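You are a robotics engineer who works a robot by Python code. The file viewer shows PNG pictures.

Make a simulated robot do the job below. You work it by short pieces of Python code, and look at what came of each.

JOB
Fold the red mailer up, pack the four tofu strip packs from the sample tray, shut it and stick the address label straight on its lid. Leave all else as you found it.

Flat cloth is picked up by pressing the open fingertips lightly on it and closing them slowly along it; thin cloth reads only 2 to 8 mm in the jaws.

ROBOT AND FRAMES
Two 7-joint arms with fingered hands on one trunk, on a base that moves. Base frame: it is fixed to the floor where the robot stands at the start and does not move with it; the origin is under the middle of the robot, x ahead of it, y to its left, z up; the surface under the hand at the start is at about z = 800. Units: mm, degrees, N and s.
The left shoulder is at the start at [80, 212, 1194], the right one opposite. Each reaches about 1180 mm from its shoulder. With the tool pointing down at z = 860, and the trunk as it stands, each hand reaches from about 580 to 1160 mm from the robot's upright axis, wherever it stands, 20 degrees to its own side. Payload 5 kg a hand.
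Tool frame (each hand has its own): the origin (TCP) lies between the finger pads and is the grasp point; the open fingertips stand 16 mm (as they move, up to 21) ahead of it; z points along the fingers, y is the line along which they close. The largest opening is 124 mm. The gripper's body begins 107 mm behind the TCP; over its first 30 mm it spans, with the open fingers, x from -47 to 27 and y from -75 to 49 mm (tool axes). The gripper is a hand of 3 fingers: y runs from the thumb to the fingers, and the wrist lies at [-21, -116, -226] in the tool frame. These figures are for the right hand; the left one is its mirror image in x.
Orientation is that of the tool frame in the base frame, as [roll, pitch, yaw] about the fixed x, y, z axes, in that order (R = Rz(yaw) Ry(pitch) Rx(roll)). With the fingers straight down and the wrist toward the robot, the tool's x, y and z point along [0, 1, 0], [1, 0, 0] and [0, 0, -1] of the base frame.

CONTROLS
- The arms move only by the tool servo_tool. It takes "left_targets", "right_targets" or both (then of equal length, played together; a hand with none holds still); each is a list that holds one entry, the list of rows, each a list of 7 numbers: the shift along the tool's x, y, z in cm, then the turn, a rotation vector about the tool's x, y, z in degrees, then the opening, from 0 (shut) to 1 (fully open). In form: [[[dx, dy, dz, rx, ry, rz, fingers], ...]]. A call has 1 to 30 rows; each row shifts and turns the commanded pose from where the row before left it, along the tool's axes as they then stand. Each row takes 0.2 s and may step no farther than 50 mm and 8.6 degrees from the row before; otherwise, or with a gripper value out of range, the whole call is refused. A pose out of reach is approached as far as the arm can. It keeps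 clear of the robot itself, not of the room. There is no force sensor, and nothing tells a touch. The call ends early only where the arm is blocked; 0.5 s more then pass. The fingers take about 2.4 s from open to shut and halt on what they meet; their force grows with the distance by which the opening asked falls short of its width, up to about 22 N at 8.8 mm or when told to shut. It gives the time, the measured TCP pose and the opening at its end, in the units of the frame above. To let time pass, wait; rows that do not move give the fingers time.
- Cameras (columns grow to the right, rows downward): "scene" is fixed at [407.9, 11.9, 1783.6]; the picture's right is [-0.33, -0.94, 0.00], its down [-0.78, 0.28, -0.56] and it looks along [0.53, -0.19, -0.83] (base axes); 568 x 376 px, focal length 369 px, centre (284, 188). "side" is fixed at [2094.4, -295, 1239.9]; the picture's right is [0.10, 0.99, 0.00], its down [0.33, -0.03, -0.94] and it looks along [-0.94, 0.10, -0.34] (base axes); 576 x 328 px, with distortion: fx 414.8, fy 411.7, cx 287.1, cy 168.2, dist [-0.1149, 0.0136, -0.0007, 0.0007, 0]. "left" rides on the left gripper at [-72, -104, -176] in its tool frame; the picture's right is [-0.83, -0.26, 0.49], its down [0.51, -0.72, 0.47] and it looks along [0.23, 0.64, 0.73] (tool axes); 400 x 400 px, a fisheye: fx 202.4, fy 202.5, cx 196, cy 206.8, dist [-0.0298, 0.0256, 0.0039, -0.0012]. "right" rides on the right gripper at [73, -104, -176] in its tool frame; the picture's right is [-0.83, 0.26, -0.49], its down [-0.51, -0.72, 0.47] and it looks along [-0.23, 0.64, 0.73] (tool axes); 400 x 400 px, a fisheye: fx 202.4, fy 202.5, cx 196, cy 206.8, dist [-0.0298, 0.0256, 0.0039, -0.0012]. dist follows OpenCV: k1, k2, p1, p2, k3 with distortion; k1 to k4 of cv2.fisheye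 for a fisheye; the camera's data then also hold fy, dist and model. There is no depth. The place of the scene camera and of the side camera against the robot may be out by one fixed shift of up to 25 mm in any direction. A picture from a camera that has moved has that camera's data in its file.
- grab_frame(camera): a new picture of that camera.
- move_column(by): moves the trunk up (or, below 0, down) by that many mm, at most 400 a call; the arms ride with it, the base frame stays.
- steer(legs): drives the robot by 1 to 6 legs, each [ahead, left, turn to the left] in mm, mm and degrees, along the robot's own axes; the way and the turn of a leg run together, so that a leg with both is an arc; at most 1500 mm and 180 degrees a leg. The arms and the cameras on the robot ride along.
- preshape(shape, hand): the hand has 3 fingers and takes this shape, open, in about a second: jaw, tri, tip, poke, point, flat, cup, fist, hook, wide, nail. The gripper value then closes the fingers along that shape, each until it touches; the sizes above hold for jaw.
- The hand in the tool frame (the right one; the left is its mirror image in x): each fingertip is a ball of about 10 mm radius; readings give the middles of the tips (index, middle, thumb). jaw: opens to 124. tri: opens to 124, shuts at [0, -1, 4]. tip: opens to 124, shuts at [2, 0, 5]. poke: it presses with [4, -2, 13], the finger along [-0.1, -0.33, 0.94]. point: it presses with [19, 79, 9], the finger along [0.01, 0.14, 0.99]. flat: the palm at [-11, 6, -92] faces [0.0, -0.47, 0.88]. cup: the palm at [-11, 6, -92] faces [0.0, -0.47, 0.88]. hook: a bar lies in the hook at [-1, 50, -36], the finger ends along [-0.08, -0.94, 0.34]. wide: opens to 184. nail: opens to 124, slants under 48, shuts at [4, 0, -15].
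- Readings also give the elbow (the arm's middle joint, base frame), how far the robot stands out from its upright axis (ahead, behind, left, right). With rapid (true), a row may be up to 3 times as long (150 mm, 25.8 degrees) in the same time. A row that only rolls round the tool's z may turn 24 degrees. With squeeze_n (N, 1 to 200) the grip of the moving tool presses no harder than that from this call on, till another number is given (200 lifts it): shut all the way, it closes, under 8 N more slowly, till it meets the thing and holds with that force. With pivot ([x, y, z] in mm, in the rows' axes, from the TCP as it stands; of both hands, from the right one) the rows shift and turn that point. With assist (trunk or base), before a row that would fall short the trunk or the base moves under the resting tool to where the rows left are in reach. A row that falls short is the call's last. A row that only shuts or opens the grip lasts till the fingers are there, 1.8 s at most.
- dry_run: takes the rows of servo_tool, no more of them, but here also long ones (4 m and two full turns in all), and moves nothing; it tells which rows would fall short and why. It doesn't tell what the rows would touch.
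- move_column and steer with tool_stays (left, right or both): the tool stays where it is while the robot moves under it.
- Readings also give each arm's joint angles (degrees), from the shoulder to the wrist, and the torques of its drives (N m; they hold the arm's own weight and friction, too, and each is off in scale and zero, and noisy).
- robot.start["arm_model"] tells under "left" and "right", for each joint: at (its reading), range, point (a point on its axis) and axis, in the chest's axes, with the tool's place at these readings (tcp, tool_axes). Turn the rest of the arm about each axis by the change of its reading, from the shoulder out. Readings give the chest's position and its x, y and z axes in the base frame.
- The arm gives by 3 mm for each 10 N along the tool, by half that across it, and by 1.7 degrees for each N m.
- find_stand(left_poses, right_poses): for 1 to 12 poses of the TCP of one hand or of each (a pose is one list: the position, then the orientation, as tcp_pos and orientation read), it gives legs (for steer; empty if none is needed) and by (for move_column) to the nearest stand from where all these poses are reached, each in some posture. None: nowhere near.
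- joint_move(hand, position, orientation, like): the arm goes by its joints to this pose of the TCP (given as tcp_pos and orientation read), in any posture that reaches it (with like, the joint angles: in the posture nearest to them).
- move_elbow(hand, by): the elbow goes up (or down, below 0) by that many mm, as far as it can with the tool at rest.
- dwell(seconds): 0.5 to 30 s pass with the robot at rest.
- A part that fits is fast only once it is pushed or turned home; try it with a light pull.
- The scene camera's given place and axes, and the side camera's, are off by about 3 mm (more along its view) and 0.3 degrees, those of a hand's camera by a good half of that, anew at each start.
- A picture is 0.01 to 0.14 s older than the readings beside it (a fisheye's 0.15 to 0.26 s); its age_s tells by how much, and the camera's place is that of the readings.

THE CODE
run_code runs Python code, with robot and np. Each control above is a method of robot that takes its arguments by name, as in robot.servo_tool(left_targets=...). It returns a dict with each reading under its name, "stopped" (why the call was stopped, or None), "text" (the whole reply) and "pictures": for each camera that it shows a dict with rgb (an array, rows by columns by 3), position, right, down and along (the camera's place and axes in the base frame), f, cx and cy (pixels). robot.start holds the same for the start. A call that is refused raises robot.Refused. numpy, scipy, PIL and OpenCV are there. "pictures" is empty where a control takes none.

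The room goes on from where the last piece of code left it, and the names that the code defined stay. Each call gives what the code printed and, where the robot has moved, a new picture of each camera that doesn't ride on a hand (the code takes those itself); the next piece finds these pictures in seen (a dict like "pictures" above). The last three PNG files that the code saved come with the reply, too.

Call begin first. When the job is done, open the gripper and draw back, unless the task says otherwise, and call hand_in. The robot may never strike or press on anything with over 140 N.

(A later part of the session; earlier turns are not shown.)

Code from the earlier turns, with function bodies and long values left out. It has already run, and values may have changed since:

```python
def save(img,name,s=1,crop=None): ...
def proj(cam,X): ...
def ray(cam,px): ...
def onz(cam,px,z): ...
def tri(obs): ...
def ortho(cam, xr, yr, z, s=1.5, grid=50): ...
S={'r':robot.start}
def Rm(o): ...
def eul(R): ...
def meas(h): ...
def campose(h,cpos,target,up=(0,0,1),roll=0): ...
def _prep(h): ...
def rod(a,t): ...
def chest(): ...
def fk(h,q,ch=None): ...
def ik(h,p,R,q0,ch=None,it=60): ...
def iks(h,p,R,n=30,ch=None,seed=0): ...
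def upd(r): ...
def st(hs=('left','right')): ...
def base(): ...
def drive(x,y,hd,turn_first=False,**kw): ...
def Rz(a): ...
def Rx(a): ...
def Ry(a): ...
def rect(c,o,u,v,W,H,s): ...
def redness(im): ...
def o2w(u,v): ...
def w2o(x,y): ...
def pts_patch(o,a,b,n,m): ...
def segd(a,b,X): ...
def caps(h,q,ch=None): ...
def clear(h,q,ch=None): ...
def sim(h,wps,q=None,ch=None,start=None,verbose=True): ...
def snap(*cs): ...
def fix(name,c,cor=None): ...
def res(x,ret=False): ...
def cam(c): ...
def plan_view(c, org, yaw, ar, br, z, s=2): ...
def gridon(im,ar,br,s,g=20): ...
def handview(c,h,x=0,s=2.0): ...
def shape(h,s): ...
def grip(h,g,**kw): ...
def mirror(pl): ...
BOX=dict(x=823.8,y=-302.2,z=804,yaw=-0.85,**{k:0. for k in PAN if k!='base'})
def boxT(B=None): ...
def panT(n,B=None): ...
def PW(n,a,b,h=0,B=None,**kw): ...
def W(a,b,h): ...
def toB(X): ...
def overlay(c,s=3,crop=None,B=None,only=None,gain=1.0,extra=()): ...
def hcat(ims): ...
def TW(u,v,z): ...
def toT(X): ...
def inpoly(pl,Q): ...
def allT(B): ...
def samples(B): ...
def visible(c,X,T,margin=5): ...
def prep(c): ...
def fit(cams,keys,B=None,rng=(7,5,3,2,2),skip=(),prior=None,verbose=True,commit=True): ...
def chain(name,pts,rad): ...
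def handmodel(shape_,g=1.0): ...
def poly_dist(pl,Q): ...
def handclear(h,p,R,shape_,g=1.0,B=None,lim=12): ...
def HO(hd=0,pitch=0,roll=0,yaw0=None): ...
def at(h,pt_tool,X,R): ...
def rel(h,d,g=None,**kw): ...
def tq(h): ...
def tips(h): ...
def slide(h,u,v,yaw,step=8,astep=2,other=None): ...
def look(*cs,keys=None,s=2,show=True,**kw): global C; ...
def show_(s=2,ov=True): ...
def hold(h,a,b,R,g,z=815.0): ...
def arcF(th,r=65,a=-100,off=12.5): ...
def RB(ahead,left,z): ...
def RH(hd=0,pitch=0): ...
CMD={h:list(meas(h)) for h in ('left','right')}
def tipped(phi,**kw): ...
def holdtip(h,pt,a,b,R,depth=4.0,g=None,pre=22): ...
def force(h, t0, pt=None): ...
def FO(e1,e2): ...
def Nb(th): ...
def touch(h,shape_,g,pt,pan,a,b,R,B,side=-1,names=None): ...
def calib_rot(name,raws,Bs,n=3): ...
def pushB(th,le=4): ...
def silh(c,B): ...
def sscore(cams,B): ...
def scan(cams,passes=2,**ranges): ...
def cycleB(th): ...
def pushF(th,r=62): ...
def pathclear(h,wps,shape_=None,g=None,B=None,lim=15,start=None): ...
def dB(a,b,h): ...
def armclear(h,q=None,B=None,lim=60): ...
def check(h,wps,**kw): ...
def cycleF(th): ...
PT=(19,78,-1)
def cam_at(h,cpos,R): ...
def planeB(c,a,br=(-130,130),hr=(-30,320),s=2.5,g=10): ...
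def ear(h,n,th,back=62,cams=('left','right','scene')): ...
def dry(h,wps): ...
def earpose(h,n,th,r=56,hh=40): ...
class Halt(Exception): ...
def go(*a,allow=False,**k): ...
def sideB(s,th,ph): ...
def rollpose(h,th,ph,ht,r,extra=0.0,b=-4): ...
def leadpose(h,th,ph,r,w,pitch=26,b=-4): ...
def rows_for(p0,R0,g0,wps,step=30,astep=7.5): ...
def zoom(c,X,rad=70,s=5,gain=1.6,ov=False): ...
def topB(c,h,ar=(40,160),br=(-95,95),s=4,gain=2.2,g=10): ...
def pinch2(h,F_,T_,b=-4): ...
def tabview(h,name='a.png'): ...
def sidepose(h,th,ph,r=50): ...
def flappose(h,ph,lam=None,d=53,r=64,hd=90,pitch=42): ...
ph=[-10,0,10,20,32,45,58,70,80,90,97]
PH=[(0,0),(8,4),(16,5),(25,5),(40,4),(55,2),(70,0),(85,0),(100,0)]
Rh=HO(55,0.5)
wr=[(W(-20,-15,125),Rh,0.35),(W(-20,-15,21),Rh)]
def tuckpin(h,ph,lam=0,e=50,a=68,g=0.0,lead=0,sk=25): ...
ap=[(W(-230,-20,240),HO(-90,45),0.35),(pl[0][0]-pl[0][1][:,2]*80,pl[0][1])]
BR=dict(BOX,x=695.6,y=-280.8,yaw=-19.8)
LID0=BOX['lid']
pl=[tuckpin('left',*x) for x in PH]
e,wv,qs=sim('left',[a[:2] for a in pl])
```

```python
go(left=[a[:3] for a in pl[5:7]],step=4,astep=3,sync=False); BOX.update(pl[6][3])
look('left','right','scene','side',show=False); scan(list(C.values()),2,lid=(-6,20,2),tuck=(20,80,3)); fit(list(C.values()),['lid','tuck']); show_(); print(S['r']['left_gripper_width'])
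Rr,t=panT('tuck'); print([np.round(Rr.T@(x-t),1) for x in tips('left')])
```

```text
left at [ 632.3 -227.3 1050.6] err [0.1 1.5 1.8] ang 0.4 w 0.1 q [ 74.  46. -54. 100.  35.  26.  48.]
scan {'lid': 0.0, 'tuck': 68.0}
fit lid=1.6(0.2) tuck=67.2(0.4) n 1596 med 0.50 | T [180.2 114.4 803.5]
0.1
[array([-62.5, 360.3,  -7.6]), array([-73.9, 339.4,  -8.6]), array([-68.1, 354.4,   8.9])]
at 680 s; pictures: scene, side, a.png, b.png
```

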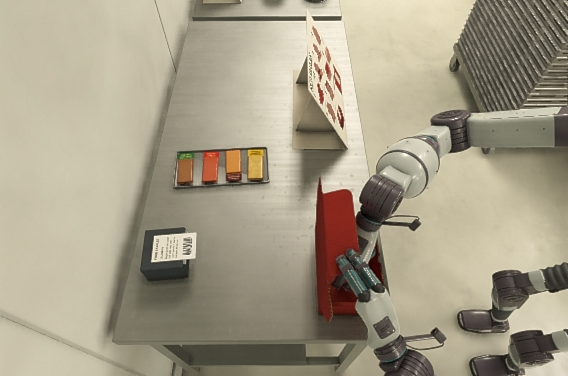

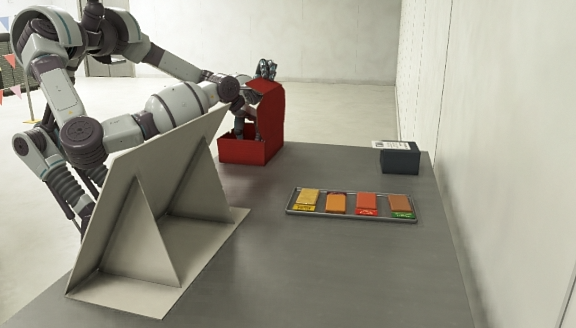

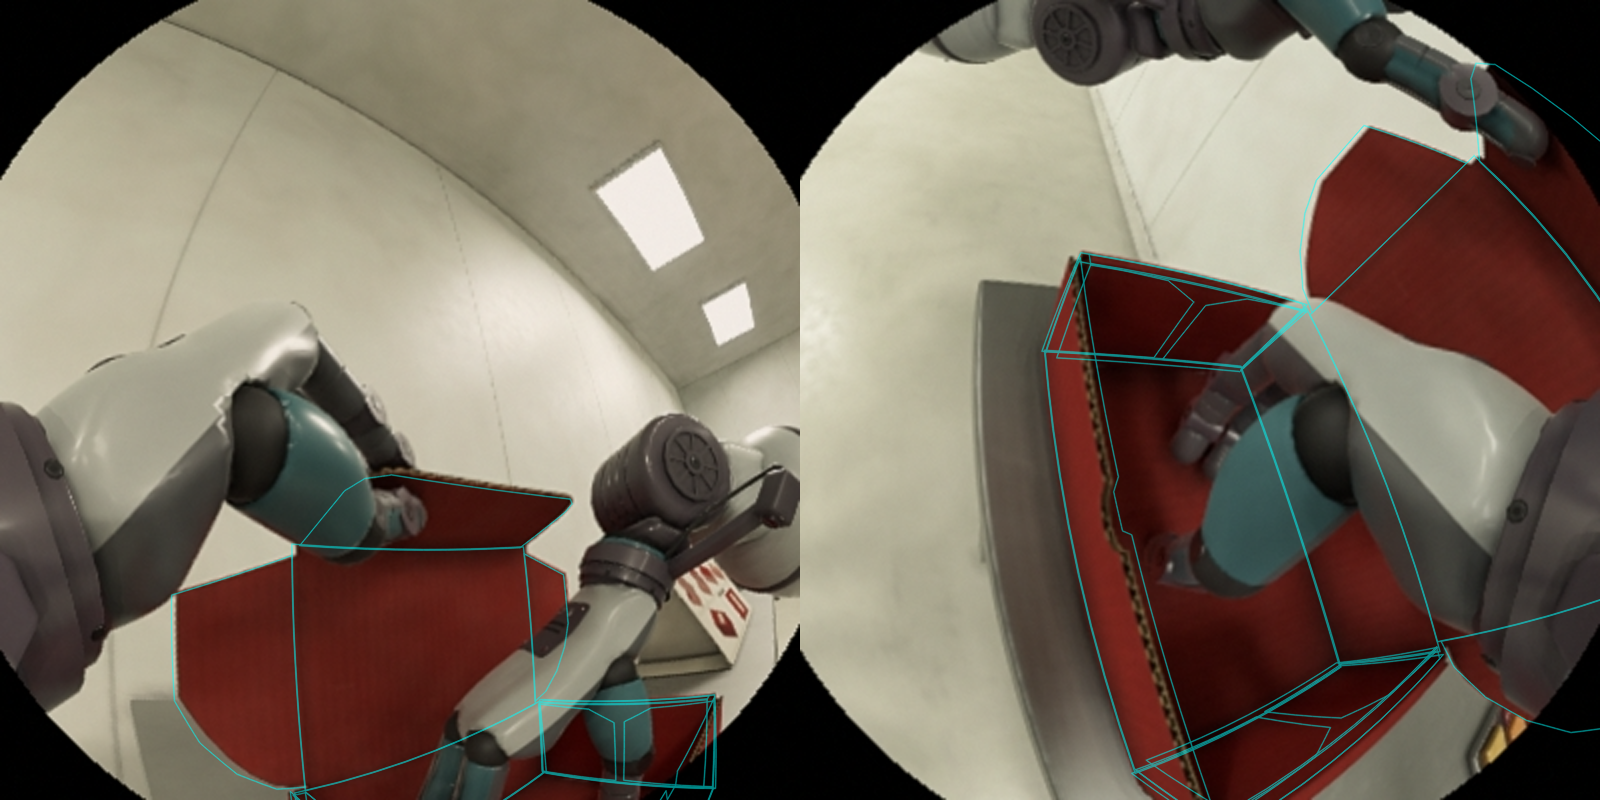

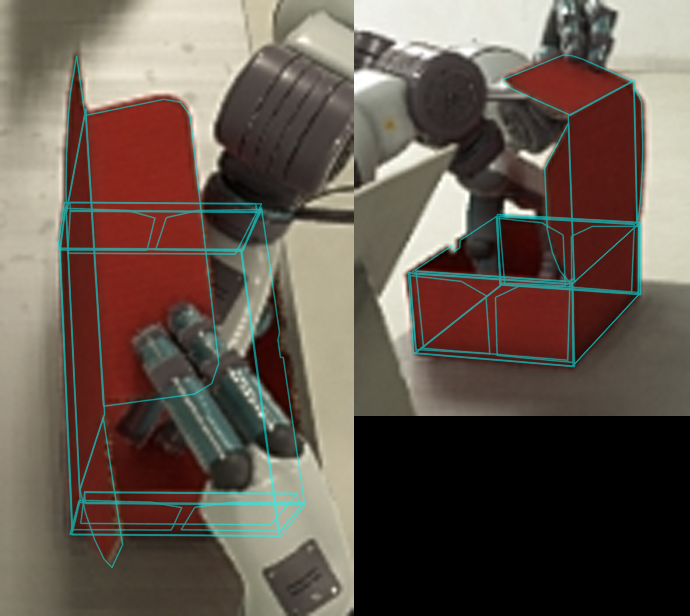

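```python
print(handclear('right',*meas('right'),'jaw',0.35,pl[8][3],lim=50), armclear('right',B=pl[8][3]))
go(left=[a[:3] for a in pl[7:9]],step=4,astep=3,sync=False); BOX.update(pl[8][3])
look('left','right','scene','side',keys=['lid','tuck'],show=False); save(overlay(C['side'],3.5,'auto'),'c.png')
bk=[tuckpin('left',x) for x in (85,68)]
go(left=[a[:3] for a in bk],step=5,astep=4,sync=False); print(grip('left',0.35))
p,R=CMD['left']; go(left=(p-R[:,2]*85,R),step=15); BOX.update(bk[-1][3])
look('left','right','scene','side',show=False); scan(list(C.values()),2,lid=(-6,20,2),tuck=(50,90,2)); fit(list(C.values()),['lid','tuck']); show_()
```

```text
{'base': (0.6, 'indexT'), 'F': (16.8, 'thumb'), 'B': (29.4, 'mid'), 'lid': (33.2, 'mid'), 'tuck': (6.6, 'wrist'), 'eFL': (40.0, 'index'), 'eBL': (37.9, 'index'), 'sL': (40.4, 'index'), 'pL': (36.7, 'index'), 'iL': (30.9, 'index'), 'TABLE': (2.8, 'indexT')} {'tuck': (19, 'wrist')}
left at [ 632.1 -232.1 1023.1] err [ 0.8 -0.8  0.9] ang 0.2 w 0.1 q [ 74.  39. -56.  86.  22.  54.  35.]
fit lid=1.2(0.1) tuck=100.4(0.2) n 1600 med 0.50 | T [180.2 114.4 803.5]
left at [ 635.  -227.3 1047.9] err [ 2.5  0.8 -2.6] ang 0.4 w 0.1 q [ 74.  46. -54. 101.  36.  23.  48.]
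41.4
left at [ 546.7 -232.3 1065.2] err [-2.   1.   1.6] ang 0.2 w 41.2 q [ 72.  56. -54. 105.  39.  28.  51.]
scan {'lid': 0.0, 'tuck': 66.0}
fit lid=0.3(0.2) tuck=67.0(0.4) n 1757 med 0.50 | T [180.2 114.4 803.5]
at 689 s; pictures: scene, side, c.png, a.png, b.png
```

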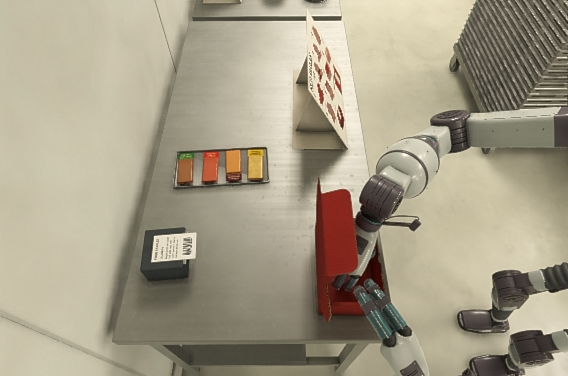

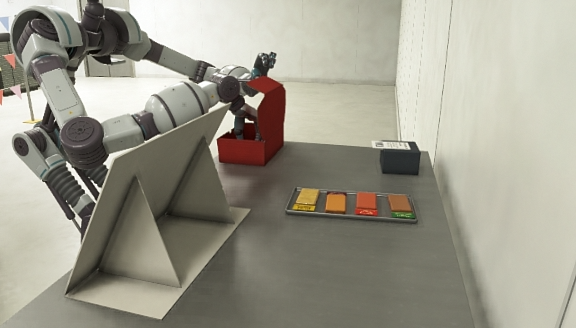

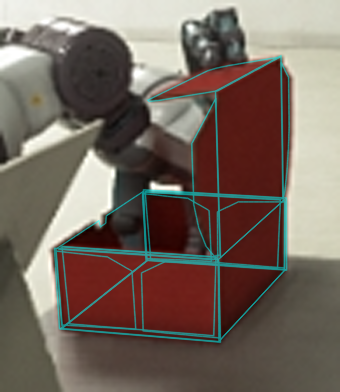

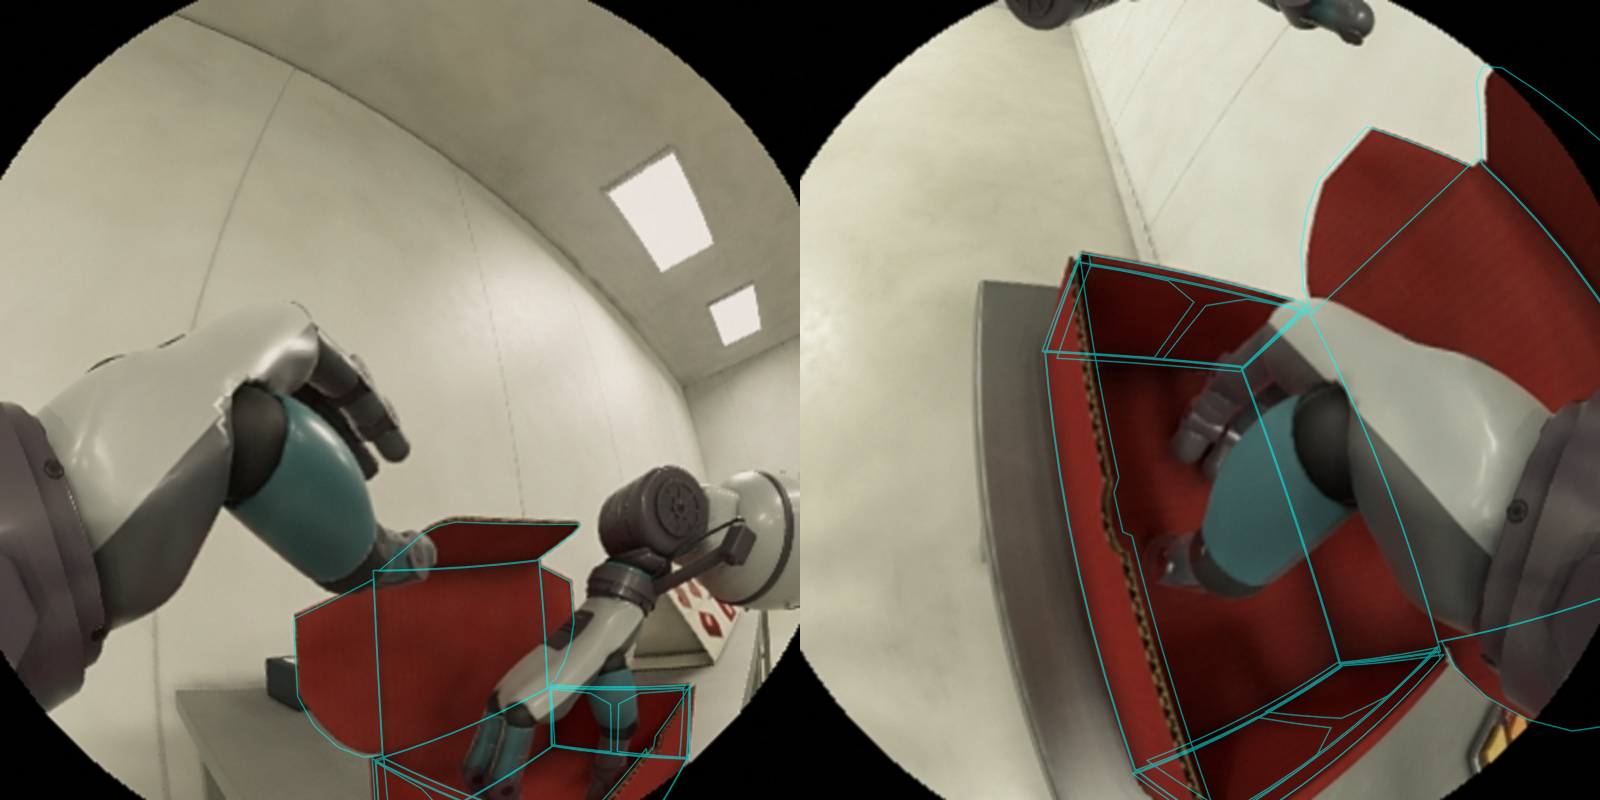

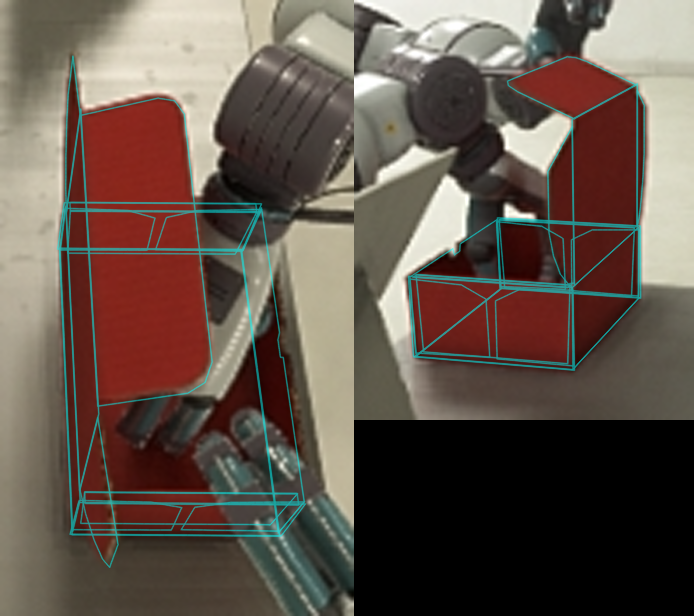

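```python
p,R=CMD['left']
w=[(W(-215,-10,275),pl[0][1]),(W(-250,-20,200),HO(-90,42))]
check('left',w); e,wv,qs=sim('left',w); print(np.round(qs))
go(left=w,step=25,astep=6)
shape('left','point')
BOX.update(x=BR['x'],y=BR['y'],yaw=BR['yaw']); h='left'; s=-1; LID0=BOX['lid']
pl=[flappose(h,x,hd=85) for x in ph]; R0=pl[0][1]
ap=[(at(h,PT,W(s*215,0,145),R0),R0),(at(h,PT,W(s*210,108,142),R0),R0),pl[0][:2]]
check(h,ap); print(dry(h,ap+[a[:2] for a in pl])); sim(h,ap+[a[:2] for a in pl]);
```

```text
left box: {} | arm: {} | room: {} ik 0.001 | every row is in reach
sim left err 0.001 margin 2 {'card': (591, 'fing'), 'wall': (549, 'fing'), 'disp': (531, 'hand'), 'table': (227, 'wrist')} q_end [ 132.   56. -121.   83.    7.   65.   73.]
[[ 159.   60. -145.  109.   32.   13.  138.]
 [ 132.   56. -121.   83.    7.   65.   73.]]
left at [ 449.1 -212.7 1003.2] err [ 0.9  0.3 -0.3] ang 0.2 w 41.2 q [ 126.   57. -111.   83.    0.   64.   77.]
left box: {} | arm: {} | room: {} ik 0.000 | every row is in reach
every row is in reach
sim left err 0.001 margin 36 {'card': (549, 'fing'), 'wall': (440, 'wrist'), 'disp': (388, 'hand'), 'table': (134, 'hand')} q_end [ 115.   47. -110.   75.    5.   55.   69.]
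at 697 s; pictures: scene, side
```

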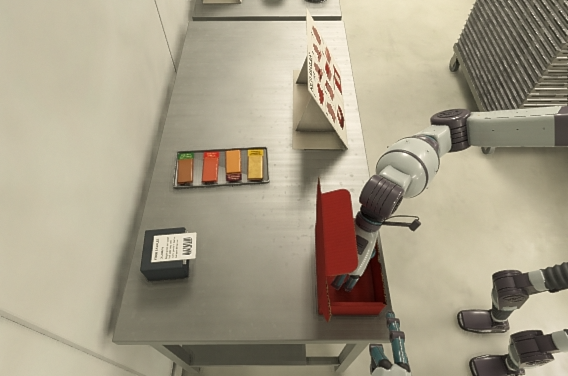

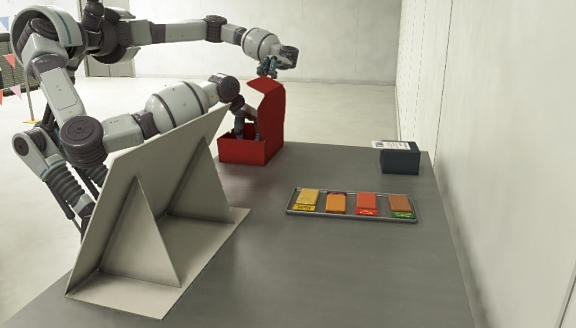

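```python
t0=tq('right'); rel('right',(0,0,-2.5)); print('more',force('right',t0), CMD['right'][0][2])
go(left=ap,step=15)
look('left','right','scene','side',keys=['x','y','yaw','lid','dL'],show=False); LID0=BOX['lid']
FL=[(10,3),(20,7),(30,8),(40,8)]
pl=[flappose(h,x,lam=l,hd=85,d=55,r=62) for x,l in FL]
go(left=[a[:3] for a in pl],step=5); BOX.update(dL=36,lid=LID0+9)
look('left','right','scene','side',keys=['x','y','yaw','lid'],show=False); scan(list(C.values()),1,dL=(10,60,2)); fit(list(C.values()),['x','y','yaw','lid','dL']); show_()
```

```text
more [-0.8  1.7 -5.3] 809.0
left at [ 528.6 -101.8  892.1] err [ 0.6 -1.6  1.2] ang 0.2 w 119.0 q [ 114.   38. -109.   54.    6.   69.   70.]
fit x=692.9(0.3) y=-280.8(0.2) yaw=-19.9(0.1) lid=0.2(0.1) dL=8.7(0.4) n 1997 med 0.54 | T [183.4 114.  803.5]
left at [ 506.9 -151.6  883.6] err [-0.1  0.5 -1.5] ang 0.3 w 119.0 q [ 114.   46. -111.   67.    6.   62.   68.]
fit x=691.5(0.2) y=-279.3(0.1) yaw=-20.1(0.1) lid=11.9(0.1) n 1837 med 0.50 | T [181.5 115.  803.5]
scan {'dL': 28.0}
fit x=691.5(0.2) y=-279.3(0.1) yaw=-20.0(0.1) lid=11.9(0.1) dL=35.5(0.5) n 1841 med 0.50 | T [181.6 114.9 803.5]
at 706 s; pictures: scene, side, a.png, b.png
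```

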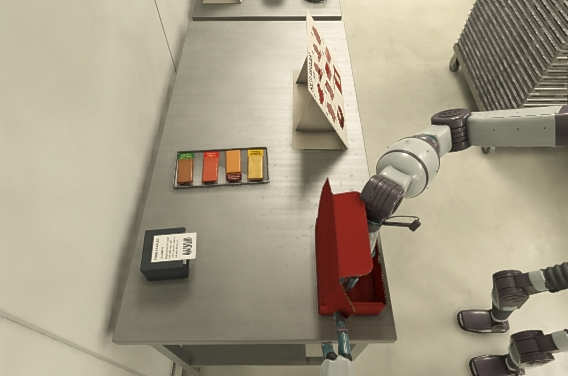

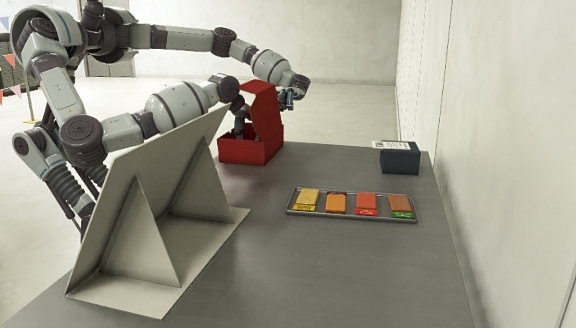

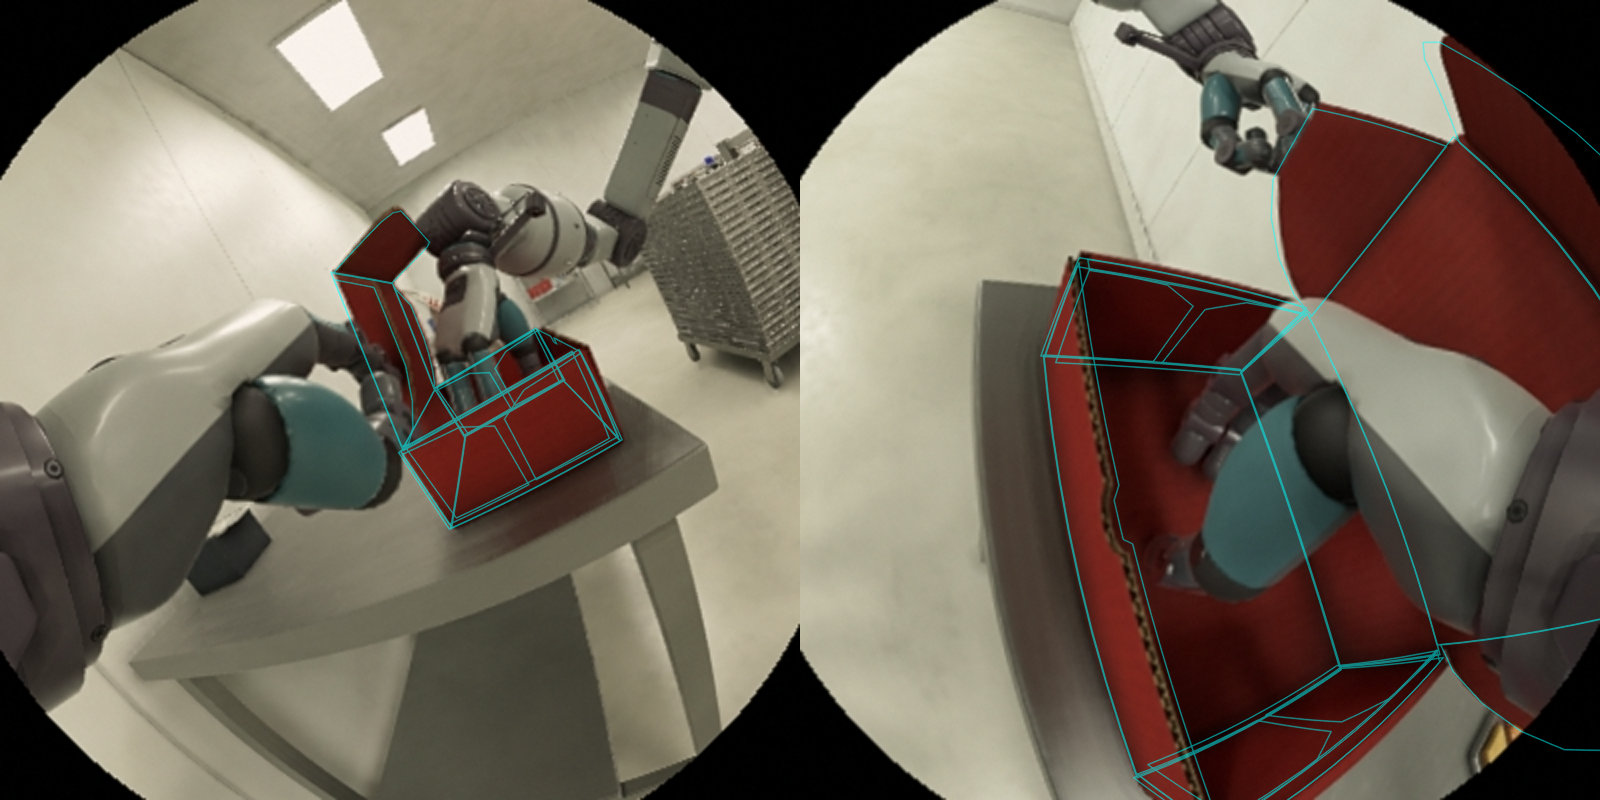

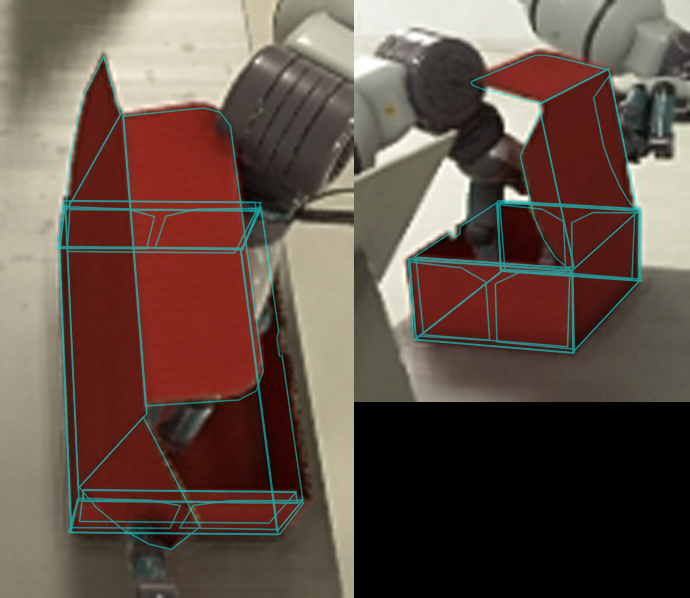

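```python
FL=[(50,8),(60,6),(70,4),(80,2),(88,0),(95,0)]
pl=[flappose(h,x,lam=l,hd=85,d=53,r=62) for x,l in FL]
go(left=[a[:3] for a in pl],step=5); BOX.update(dL=92,lid=LID0+2)
look('left','right','scene','side',keys=['x','y','yaw','lid'],show=False); scan(list(C.values()),1,dL=(70,110,2)); fit(list(C.values()),['x','y','yaw','lid','dL']); show_()
```

```text
left at [ 537.4 -183.3  889.4] err [-1.9 -0.4 -0. ] ang 0.2 w 0.1 q [ 115.   46. -110.   74.    6.   57.   69.]
fit x=694.0(0.2) y=-279.9(0.2) yaw=-19.7(0.1) lid=5.1(0.1) n 1775 med 0.51 | T [184.1 115.2 803.5]
scan {'dL': 92.0}
fit x=693.9(0.2) y=-279.9(0.2) yaw=-19.7(0.1) lid=5.1(0.1) dL=92.8(0.5) n 1777 med 0.51 | T [184.  115.2 803.5]
at 710 s; pictures: scene, side, a.png, b.png
```

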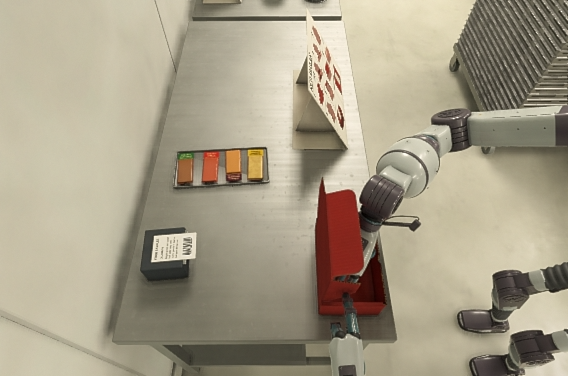

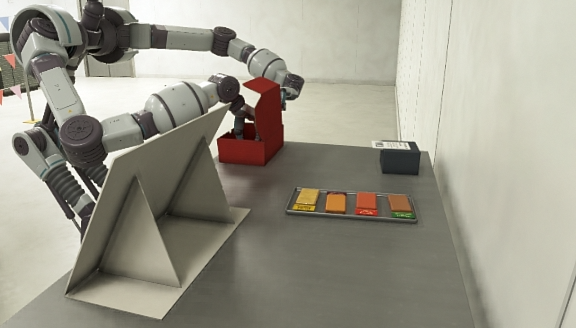

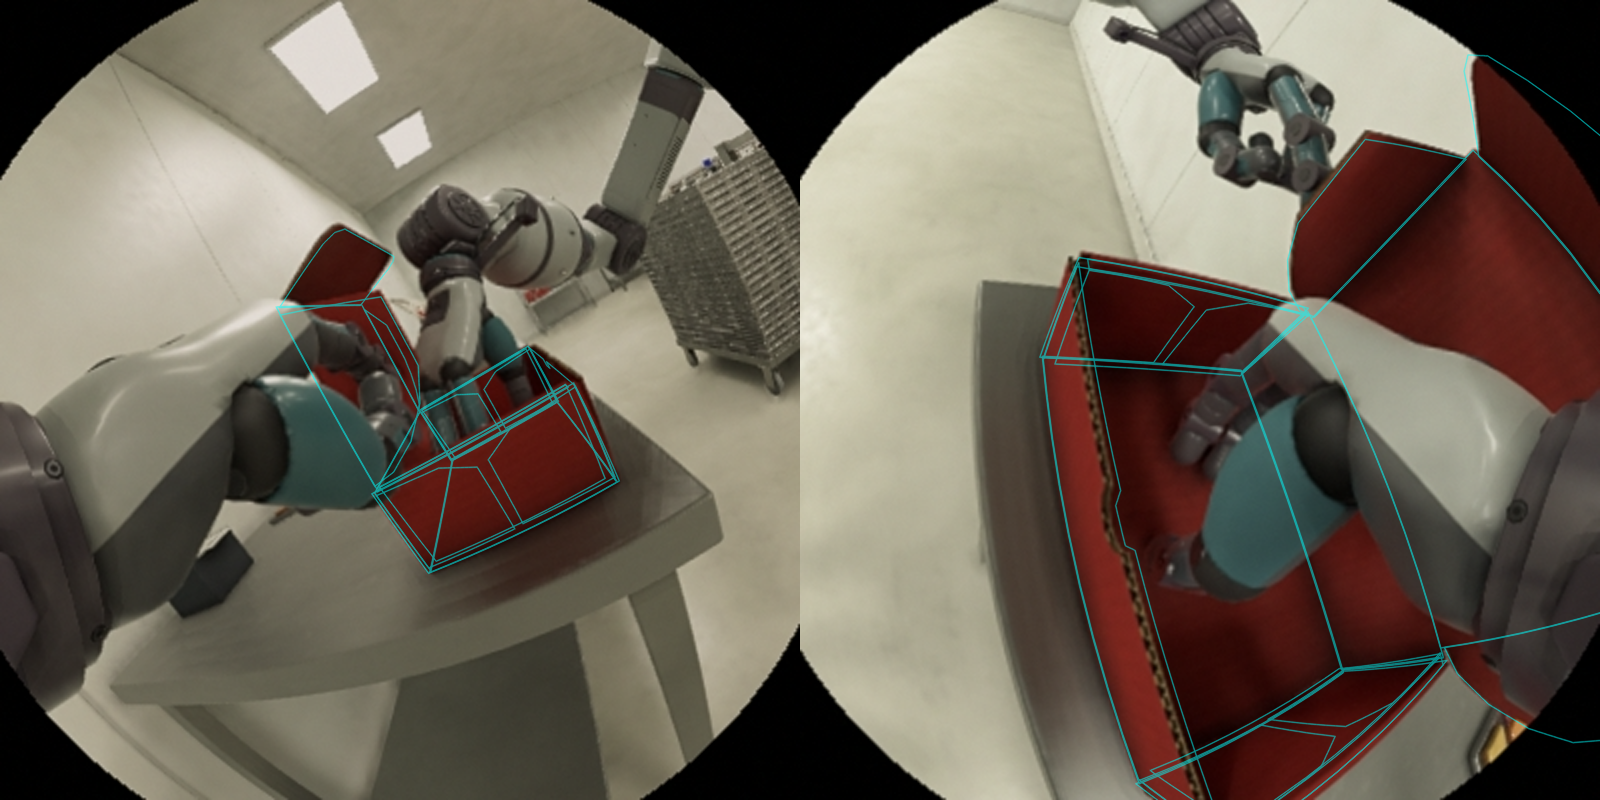

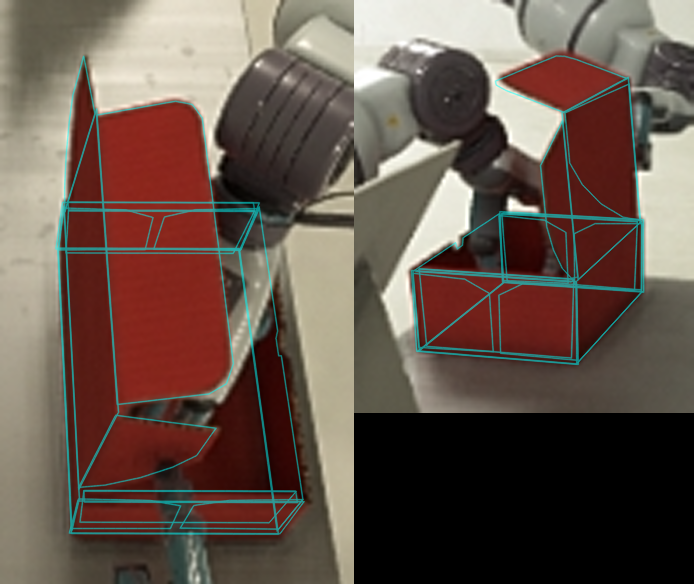

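```python
pl=[flappose(h,x,lam=0,hd=85,d=53,r=62) for x in (80,65,50)]
go(left=[a[:3] for a in pl],step=6); p,R=CMD['left']; go(left=(p+dB(-70,-40,40),R),step=15); BOX.update(dL=60,lid=3)
look('left','right','scene','side',show=False); scan(list(C.values()),1,lid=(-4,10,1),dL=(45,80,2)); fit(list(C.values()),['x','y','yaw','lid','dL','tuck']); show_()
Rl=HO(-55,0.5)
w=[(W(-170,-100,160),HO(-70,15)),(W(-20,-45,125),Rl),(W(20,-22,115),Rl),(W(20,-15,21),Rl)]
print(dry('left',w)); e,wv,qs=sim('left',w); print(np.round(qs)); print(pathclear('left',w,'jaw',0.35))
wr=[(W(-15,-20,30),Rh),(W(-5,-25,112),Rh),(W(130,-90,140),Rh)]
check('right',wr)
```

```text
left at [ 515.4 -154.2  890. ] err [ 1.1 -1.6  0.7] ang 0.3 w 0.1 q [ 114.   46. -110.   68.    5.   61.   69.]
left at [ 434.  -165.3  927.6] err [-0.9  1.4 -1.7] ang 0.2 w 0.1 q [ 119.   55. -111.   74.    4.   65.   71.]
scan {'lid': 4.0, 'dL': 45.0}
fit x=692.4(0.2) y=-279.9(0.1) yaw=-19.9(0.1) lid=3.9(0.2) dL=52.6(1.4) tuck=65.3(0.8) n 1951 med 0.54 | T [182.6 114.6 803.5]
left hand would fall short: row 3, 4 (row 3: the arm would meet the other arm; short by 46.0 mm and 1.0 degrees; another posture of the arm reaches the last pose; with assist the robot looks for a place from which the rows are in reach)
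sim left err 0.051 margin 2 {'card': (349, 'fing'), 'wall': (572, 'fing'), 'disp': (409, 'hand'), 'table': (90, 'hand')} q_end [ 144.   14. -145.   97.  -50.    6.  170.]
[[ 156.   53. -141.  115.  -26.   20.  116.]
 [ 156.   21. -145.  106.  -49.   10.  170.]
 [ 154.   15. -145.  101.  -45.    9.  170.]
 [ 144.   14. -145.   97.  -50.    6.  170.]]
{'tuck': (1.6, 'palm', 2), 'base': (6.3, 'indexT', 3), 'TABLE': (8.5, 'indexT', 3)}
right box: {'F': (13.2, 'thumb', 0), 'tuck': (5.7, 'palm', 1)} | arm: {'tuck': (17, 'wrist', 0)} | room: {} ik 0.001 | every row is in reach
at 715 s; pictures: scene, side, a.png, b.png
```

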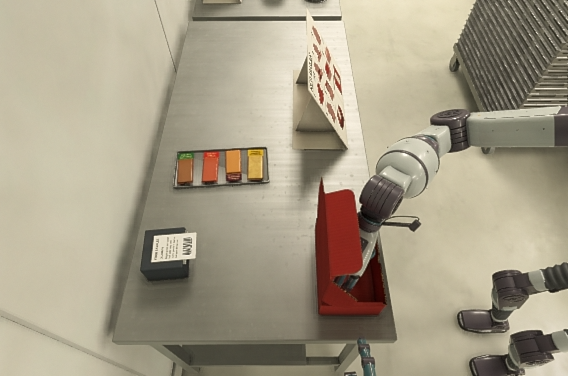

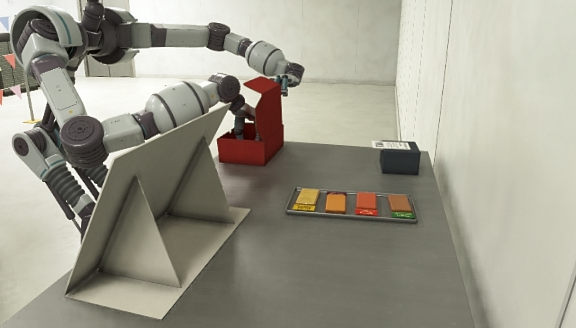

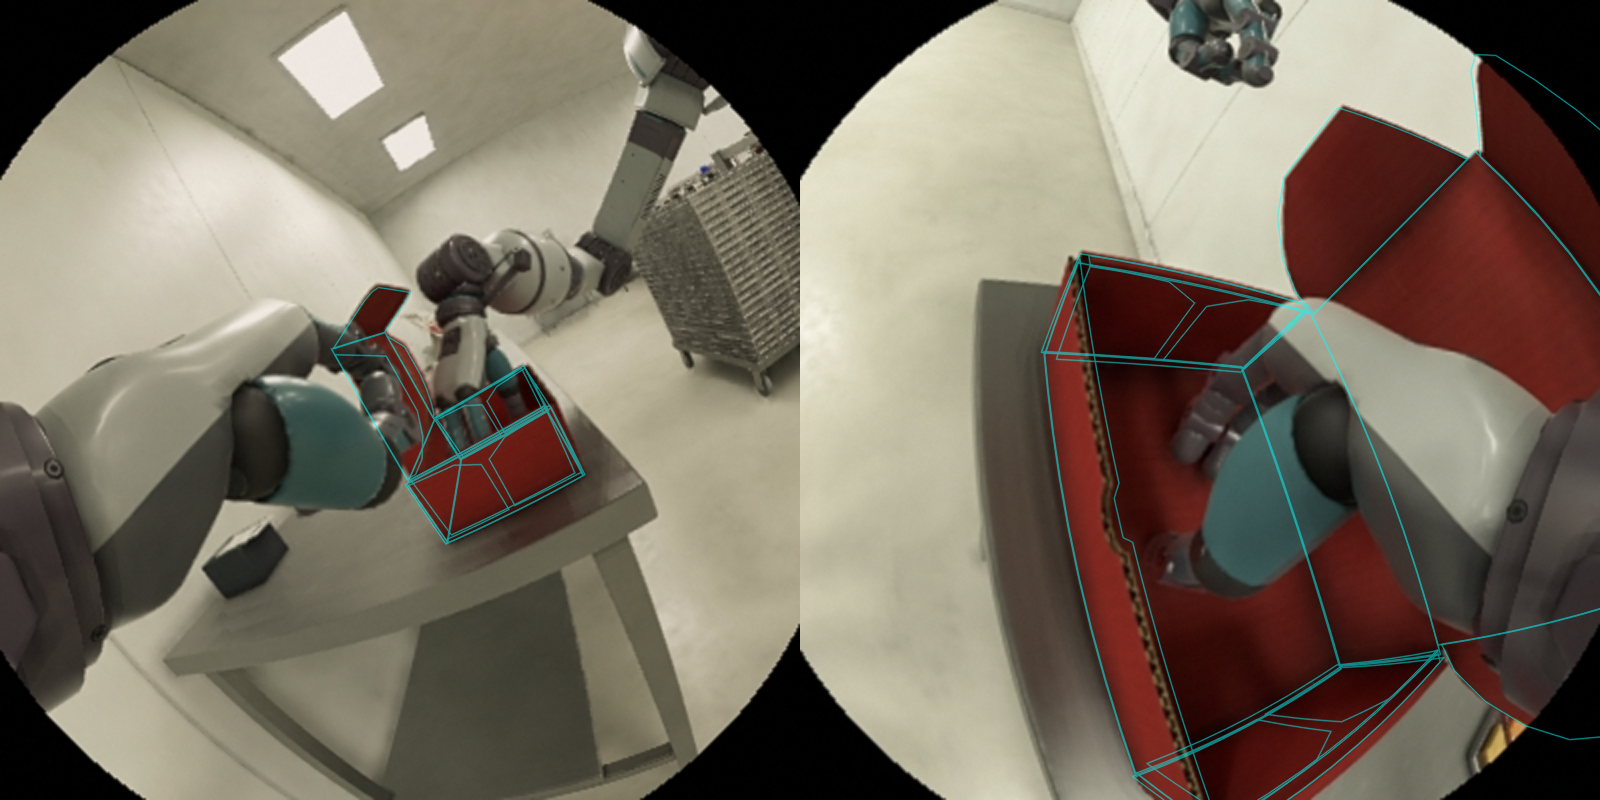

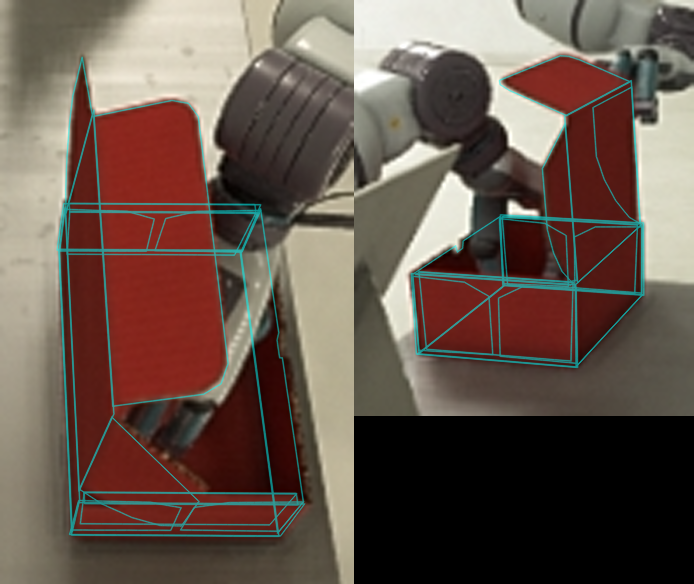

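```python
w=[(W(-420,-200,260),HO(-75,35))]; print(dry('left',w)); go(left=w,step=30)
q,e=ik('left',w[0][0],w[0][1],np.array([50,70,-20,110,120,-60,-60.])); print(np.round(q),e)
r=upd(robot.joint_move(hand='left',position=[float(x) for x in w[0][0]],orientation=[float(x) for x in eul(w[0][1])],like=[float(x) for x in q])); st()
shape('left','jaw'); grip('left',0.35)
rel('right',(0,0,9))
wr=[(W(-15,-20,30),Rh),(W(-8,-26,100),Rh),(W(40,-75,108),Rh),(W(230,-110,150),HO(70,20))]
check('right',wr); go(right=wr,step=15)
look('left','right','scene','side',keys=['x','y','yaw','lid','dL','tuck'])
```

```text
every row is in reach
left at [ 229.1 -324.7 1065.7] err [-0.3  0.5  2.2] ang 0.4 w 0.1 q [ 139.   92. -110.  108.  -21.   62.  100.]
[ 20.  80.  17. 108. 148. -66. -71.] 8.801858098727952e-05
left [ 229.  -325.6 1062.5] [145.   -0.1  85.1] w 0.1 point q [ 21.8  77.5  16.7 107.8 145.3 -67.3 -68.9] el [-202.9 -665.2 1102.2]
right [ 671.3 -287.   818.9] [ 179.8    0.  -144.5] w 43.9 jaw q [ 77.9  31.8 -50.8 100.8  58.8 -70.1  -3.4] el [ 957.2 -748.2  927.9]
right box: {'F': (13.2, 'thumb', 0), 'tuck': (10.1, 'wrist', 0)} | arm: {'tuck': (17, 'wrist', 0)} | room: {} ik 0.001 | every row is in reach
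right at [ 869.9 -461.7  949.4] err [-1.4 -0.1 -4.1] ang 0.8 w 41.8 q [ 57.  63. -21. 112. 107. -62. -44.]
fit x=694.5(0.3) y=-280.2(0.2) yaw=-19.4(0.1) lid=4.5(0.2) dL=43.4(1.4) tuck=65.9(0.5) n 2246 med 0.50 | T [184.7 115.1 803.5]
at 737 s; pictures: scene, side, a.png, b.png
```

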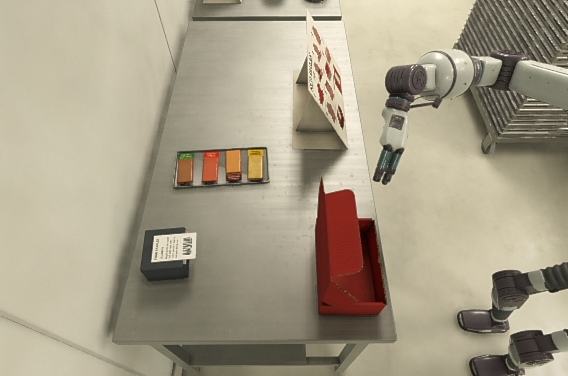

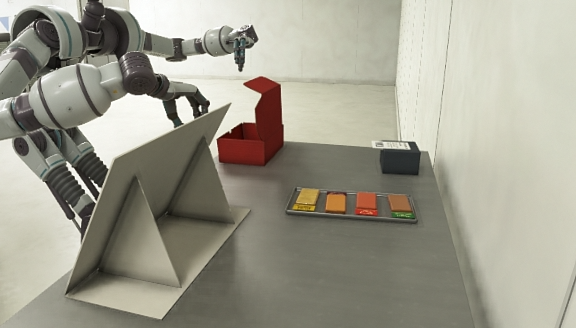

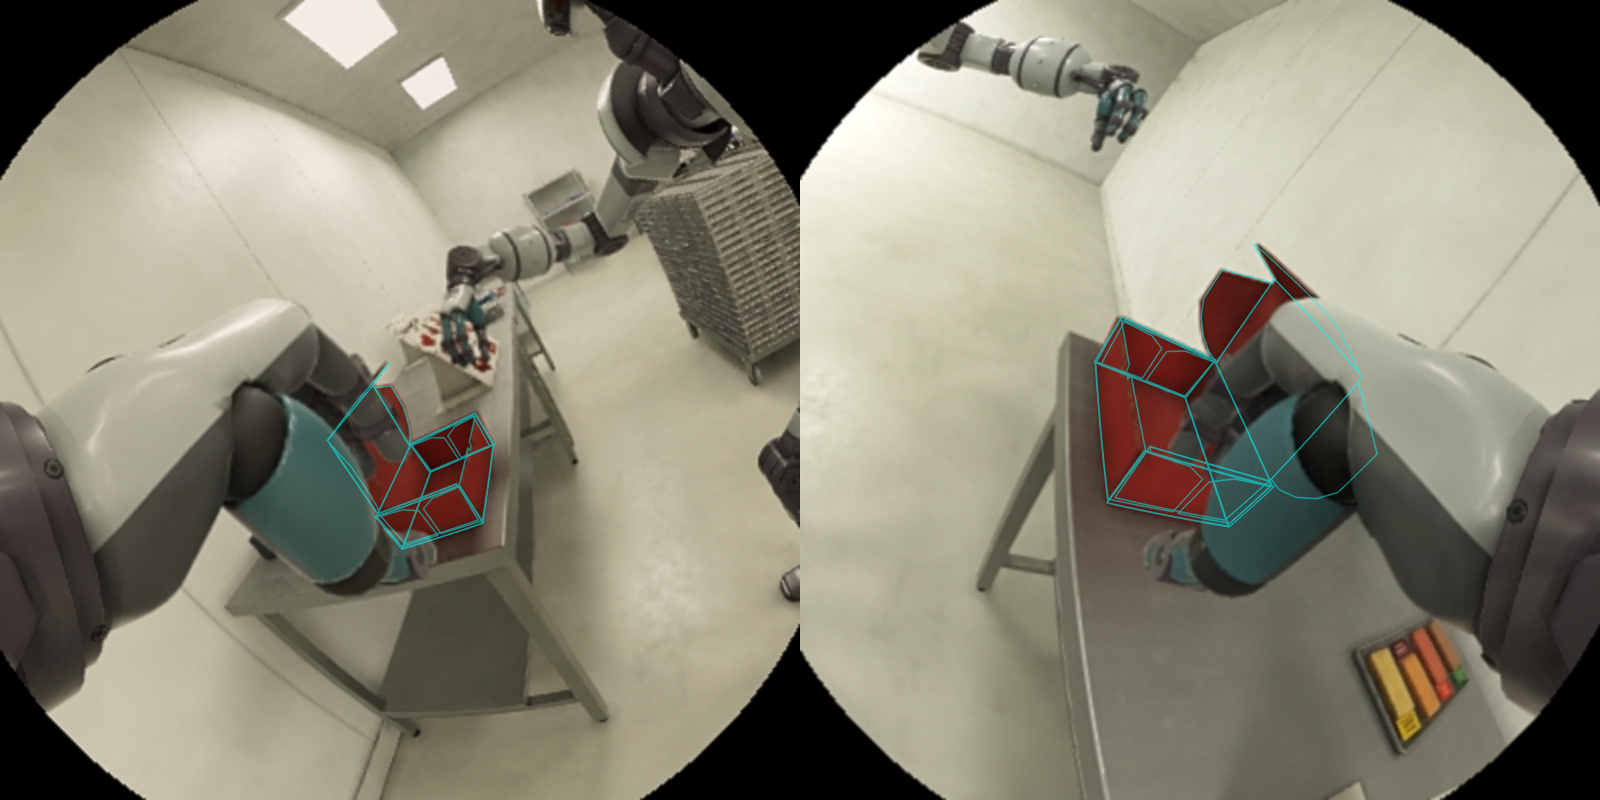

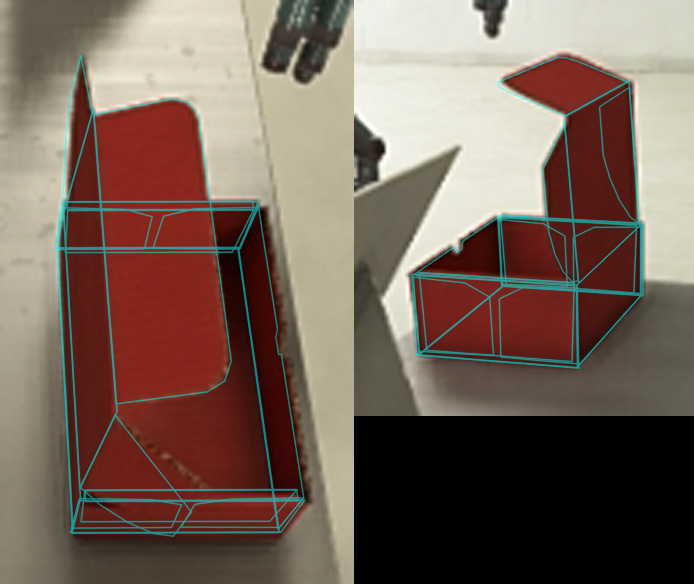

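```python
BOX.update(dL=60,F=87); LID0=BOX['lid']
def settle(h,p,R,shape_,g,B,pan,nrm):
    """shift along nrm (away from the panel) till the hand model just touches the panel"""
    lo,hi=-15.,40.
    for k in np.arange(hi,lo,-0.5):
        d=handclear(h,p+nrm*k,R,shape_,g,B,lim=50).get(pan,(50,))[0]
        if d<=0: return p+nrm*k
    return p
def flappose2(h,ph,lam,d=55,r=62,hd=60,pitch=30):
    p,R,g,B=flappose(h,ph,lam,d,r,hd,pitch); n='dR' if h=='right' else 'dL'
    return settle(h,p,R,'point',1,B,n,-panT(n,B)[0][:,2]),R,g,B
h='right'; s=1
FL=[(-6,0),(0,0),(10,3),(20,6),(30,7),(40,7),(50,6),(60,4),(70,2),(80,0),(88,-1),(95,-1)]
plR=[flappose2(h,x,l,d=55 if x<45 else 53) for x,l in FL]
for x,a in zip(FL,plR): print(x,np.round(toB(a[0]+a[1]@np.array(PT)),1),handclear(h,a[0],a[1],'point',1,a[3],lim=15))
R0=plR[0][1]
apR=[(at(h,PT,W(s*225,0,145),R0),R0),(at(h,PT,W(s*215,115,142),R0),R0),plR[0][:2]]
print(pathclear(h,apR,'point',1)); print(dry(h,apR+[a[:2] for a in plR])); e,wv,qs=sim(h,apR+[a[:2] for a in plR]); print(np.round(qs[2]))
wl=[(W(-170,-130,160),HO(-62,15)),(W(-20,-65,112),Rl),(W(14,-26,100),Rl),(W(20,-18,40),Rl),(W(20,-15,21),Rl)]
check('left',wl)
```

```text
(-6, 0) [162.6  99.2 140.1] {'dR': (0.0, 'index')}
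(0, 0) [165.   91.1 139.5] {'dR': (-0.3, 'index')}
(10, 3) [166.6  74.7 138.6] {'dR': (0.0, 'index')}
(20, 6) [165.8  59.8 136.3] {'dR': (0.0, 'indexT')}
(30, 7) [163.6  49.4 134.2] {'dR': (0.0, 'indexT')}
(40, 7) [159.8  40.5 132.4] {'dR': (-0.0, 'indexT')}
(50, 6) [153.3  34.9 131.9] {'dR': (-0.0, 'indexT')}
(60, 4) [146.9  29.9 132.4] {'dR': (0.0, 'indexT')}
(70, 2) [139.4  26.1 133.5] {'dR': (0.0, 'indexT')}
(80, 0) [131.   23.7 135. ] {'dR': (0.0, 'indexT')}
(88, -1) [123.8  22.2 135.8] {'dR': (0.0, 'indexT')}
(95, -1) [117.3  21.  135.7] {'dR': (0.0, 'indexT')}
{'dR': (6.3, 'index', 2)}
every row is in reach
sim right err 0.001 margin 37 {'card': (-7, 'hand'), 'wall': (472, 'fing'), 'disp': (409, 'hand'), 'table': (127, 'fore2')} q_end [ 61.  50. -26.  99. 101. -52. -46.]
[ 70.  45. -26.  83. 104. -59. -54.]
left box: {'tuck': (2.6, 'wristT', 4), 'base': (6.3, 'indexT', 4), 'TABLE': (8.5, 'indexT', 4)} | arm: {'tuck': (9, 'wrist', 4)} | room: {} ik 0.001 | every row is in reach
at 737 s; pictures: scene, side
```

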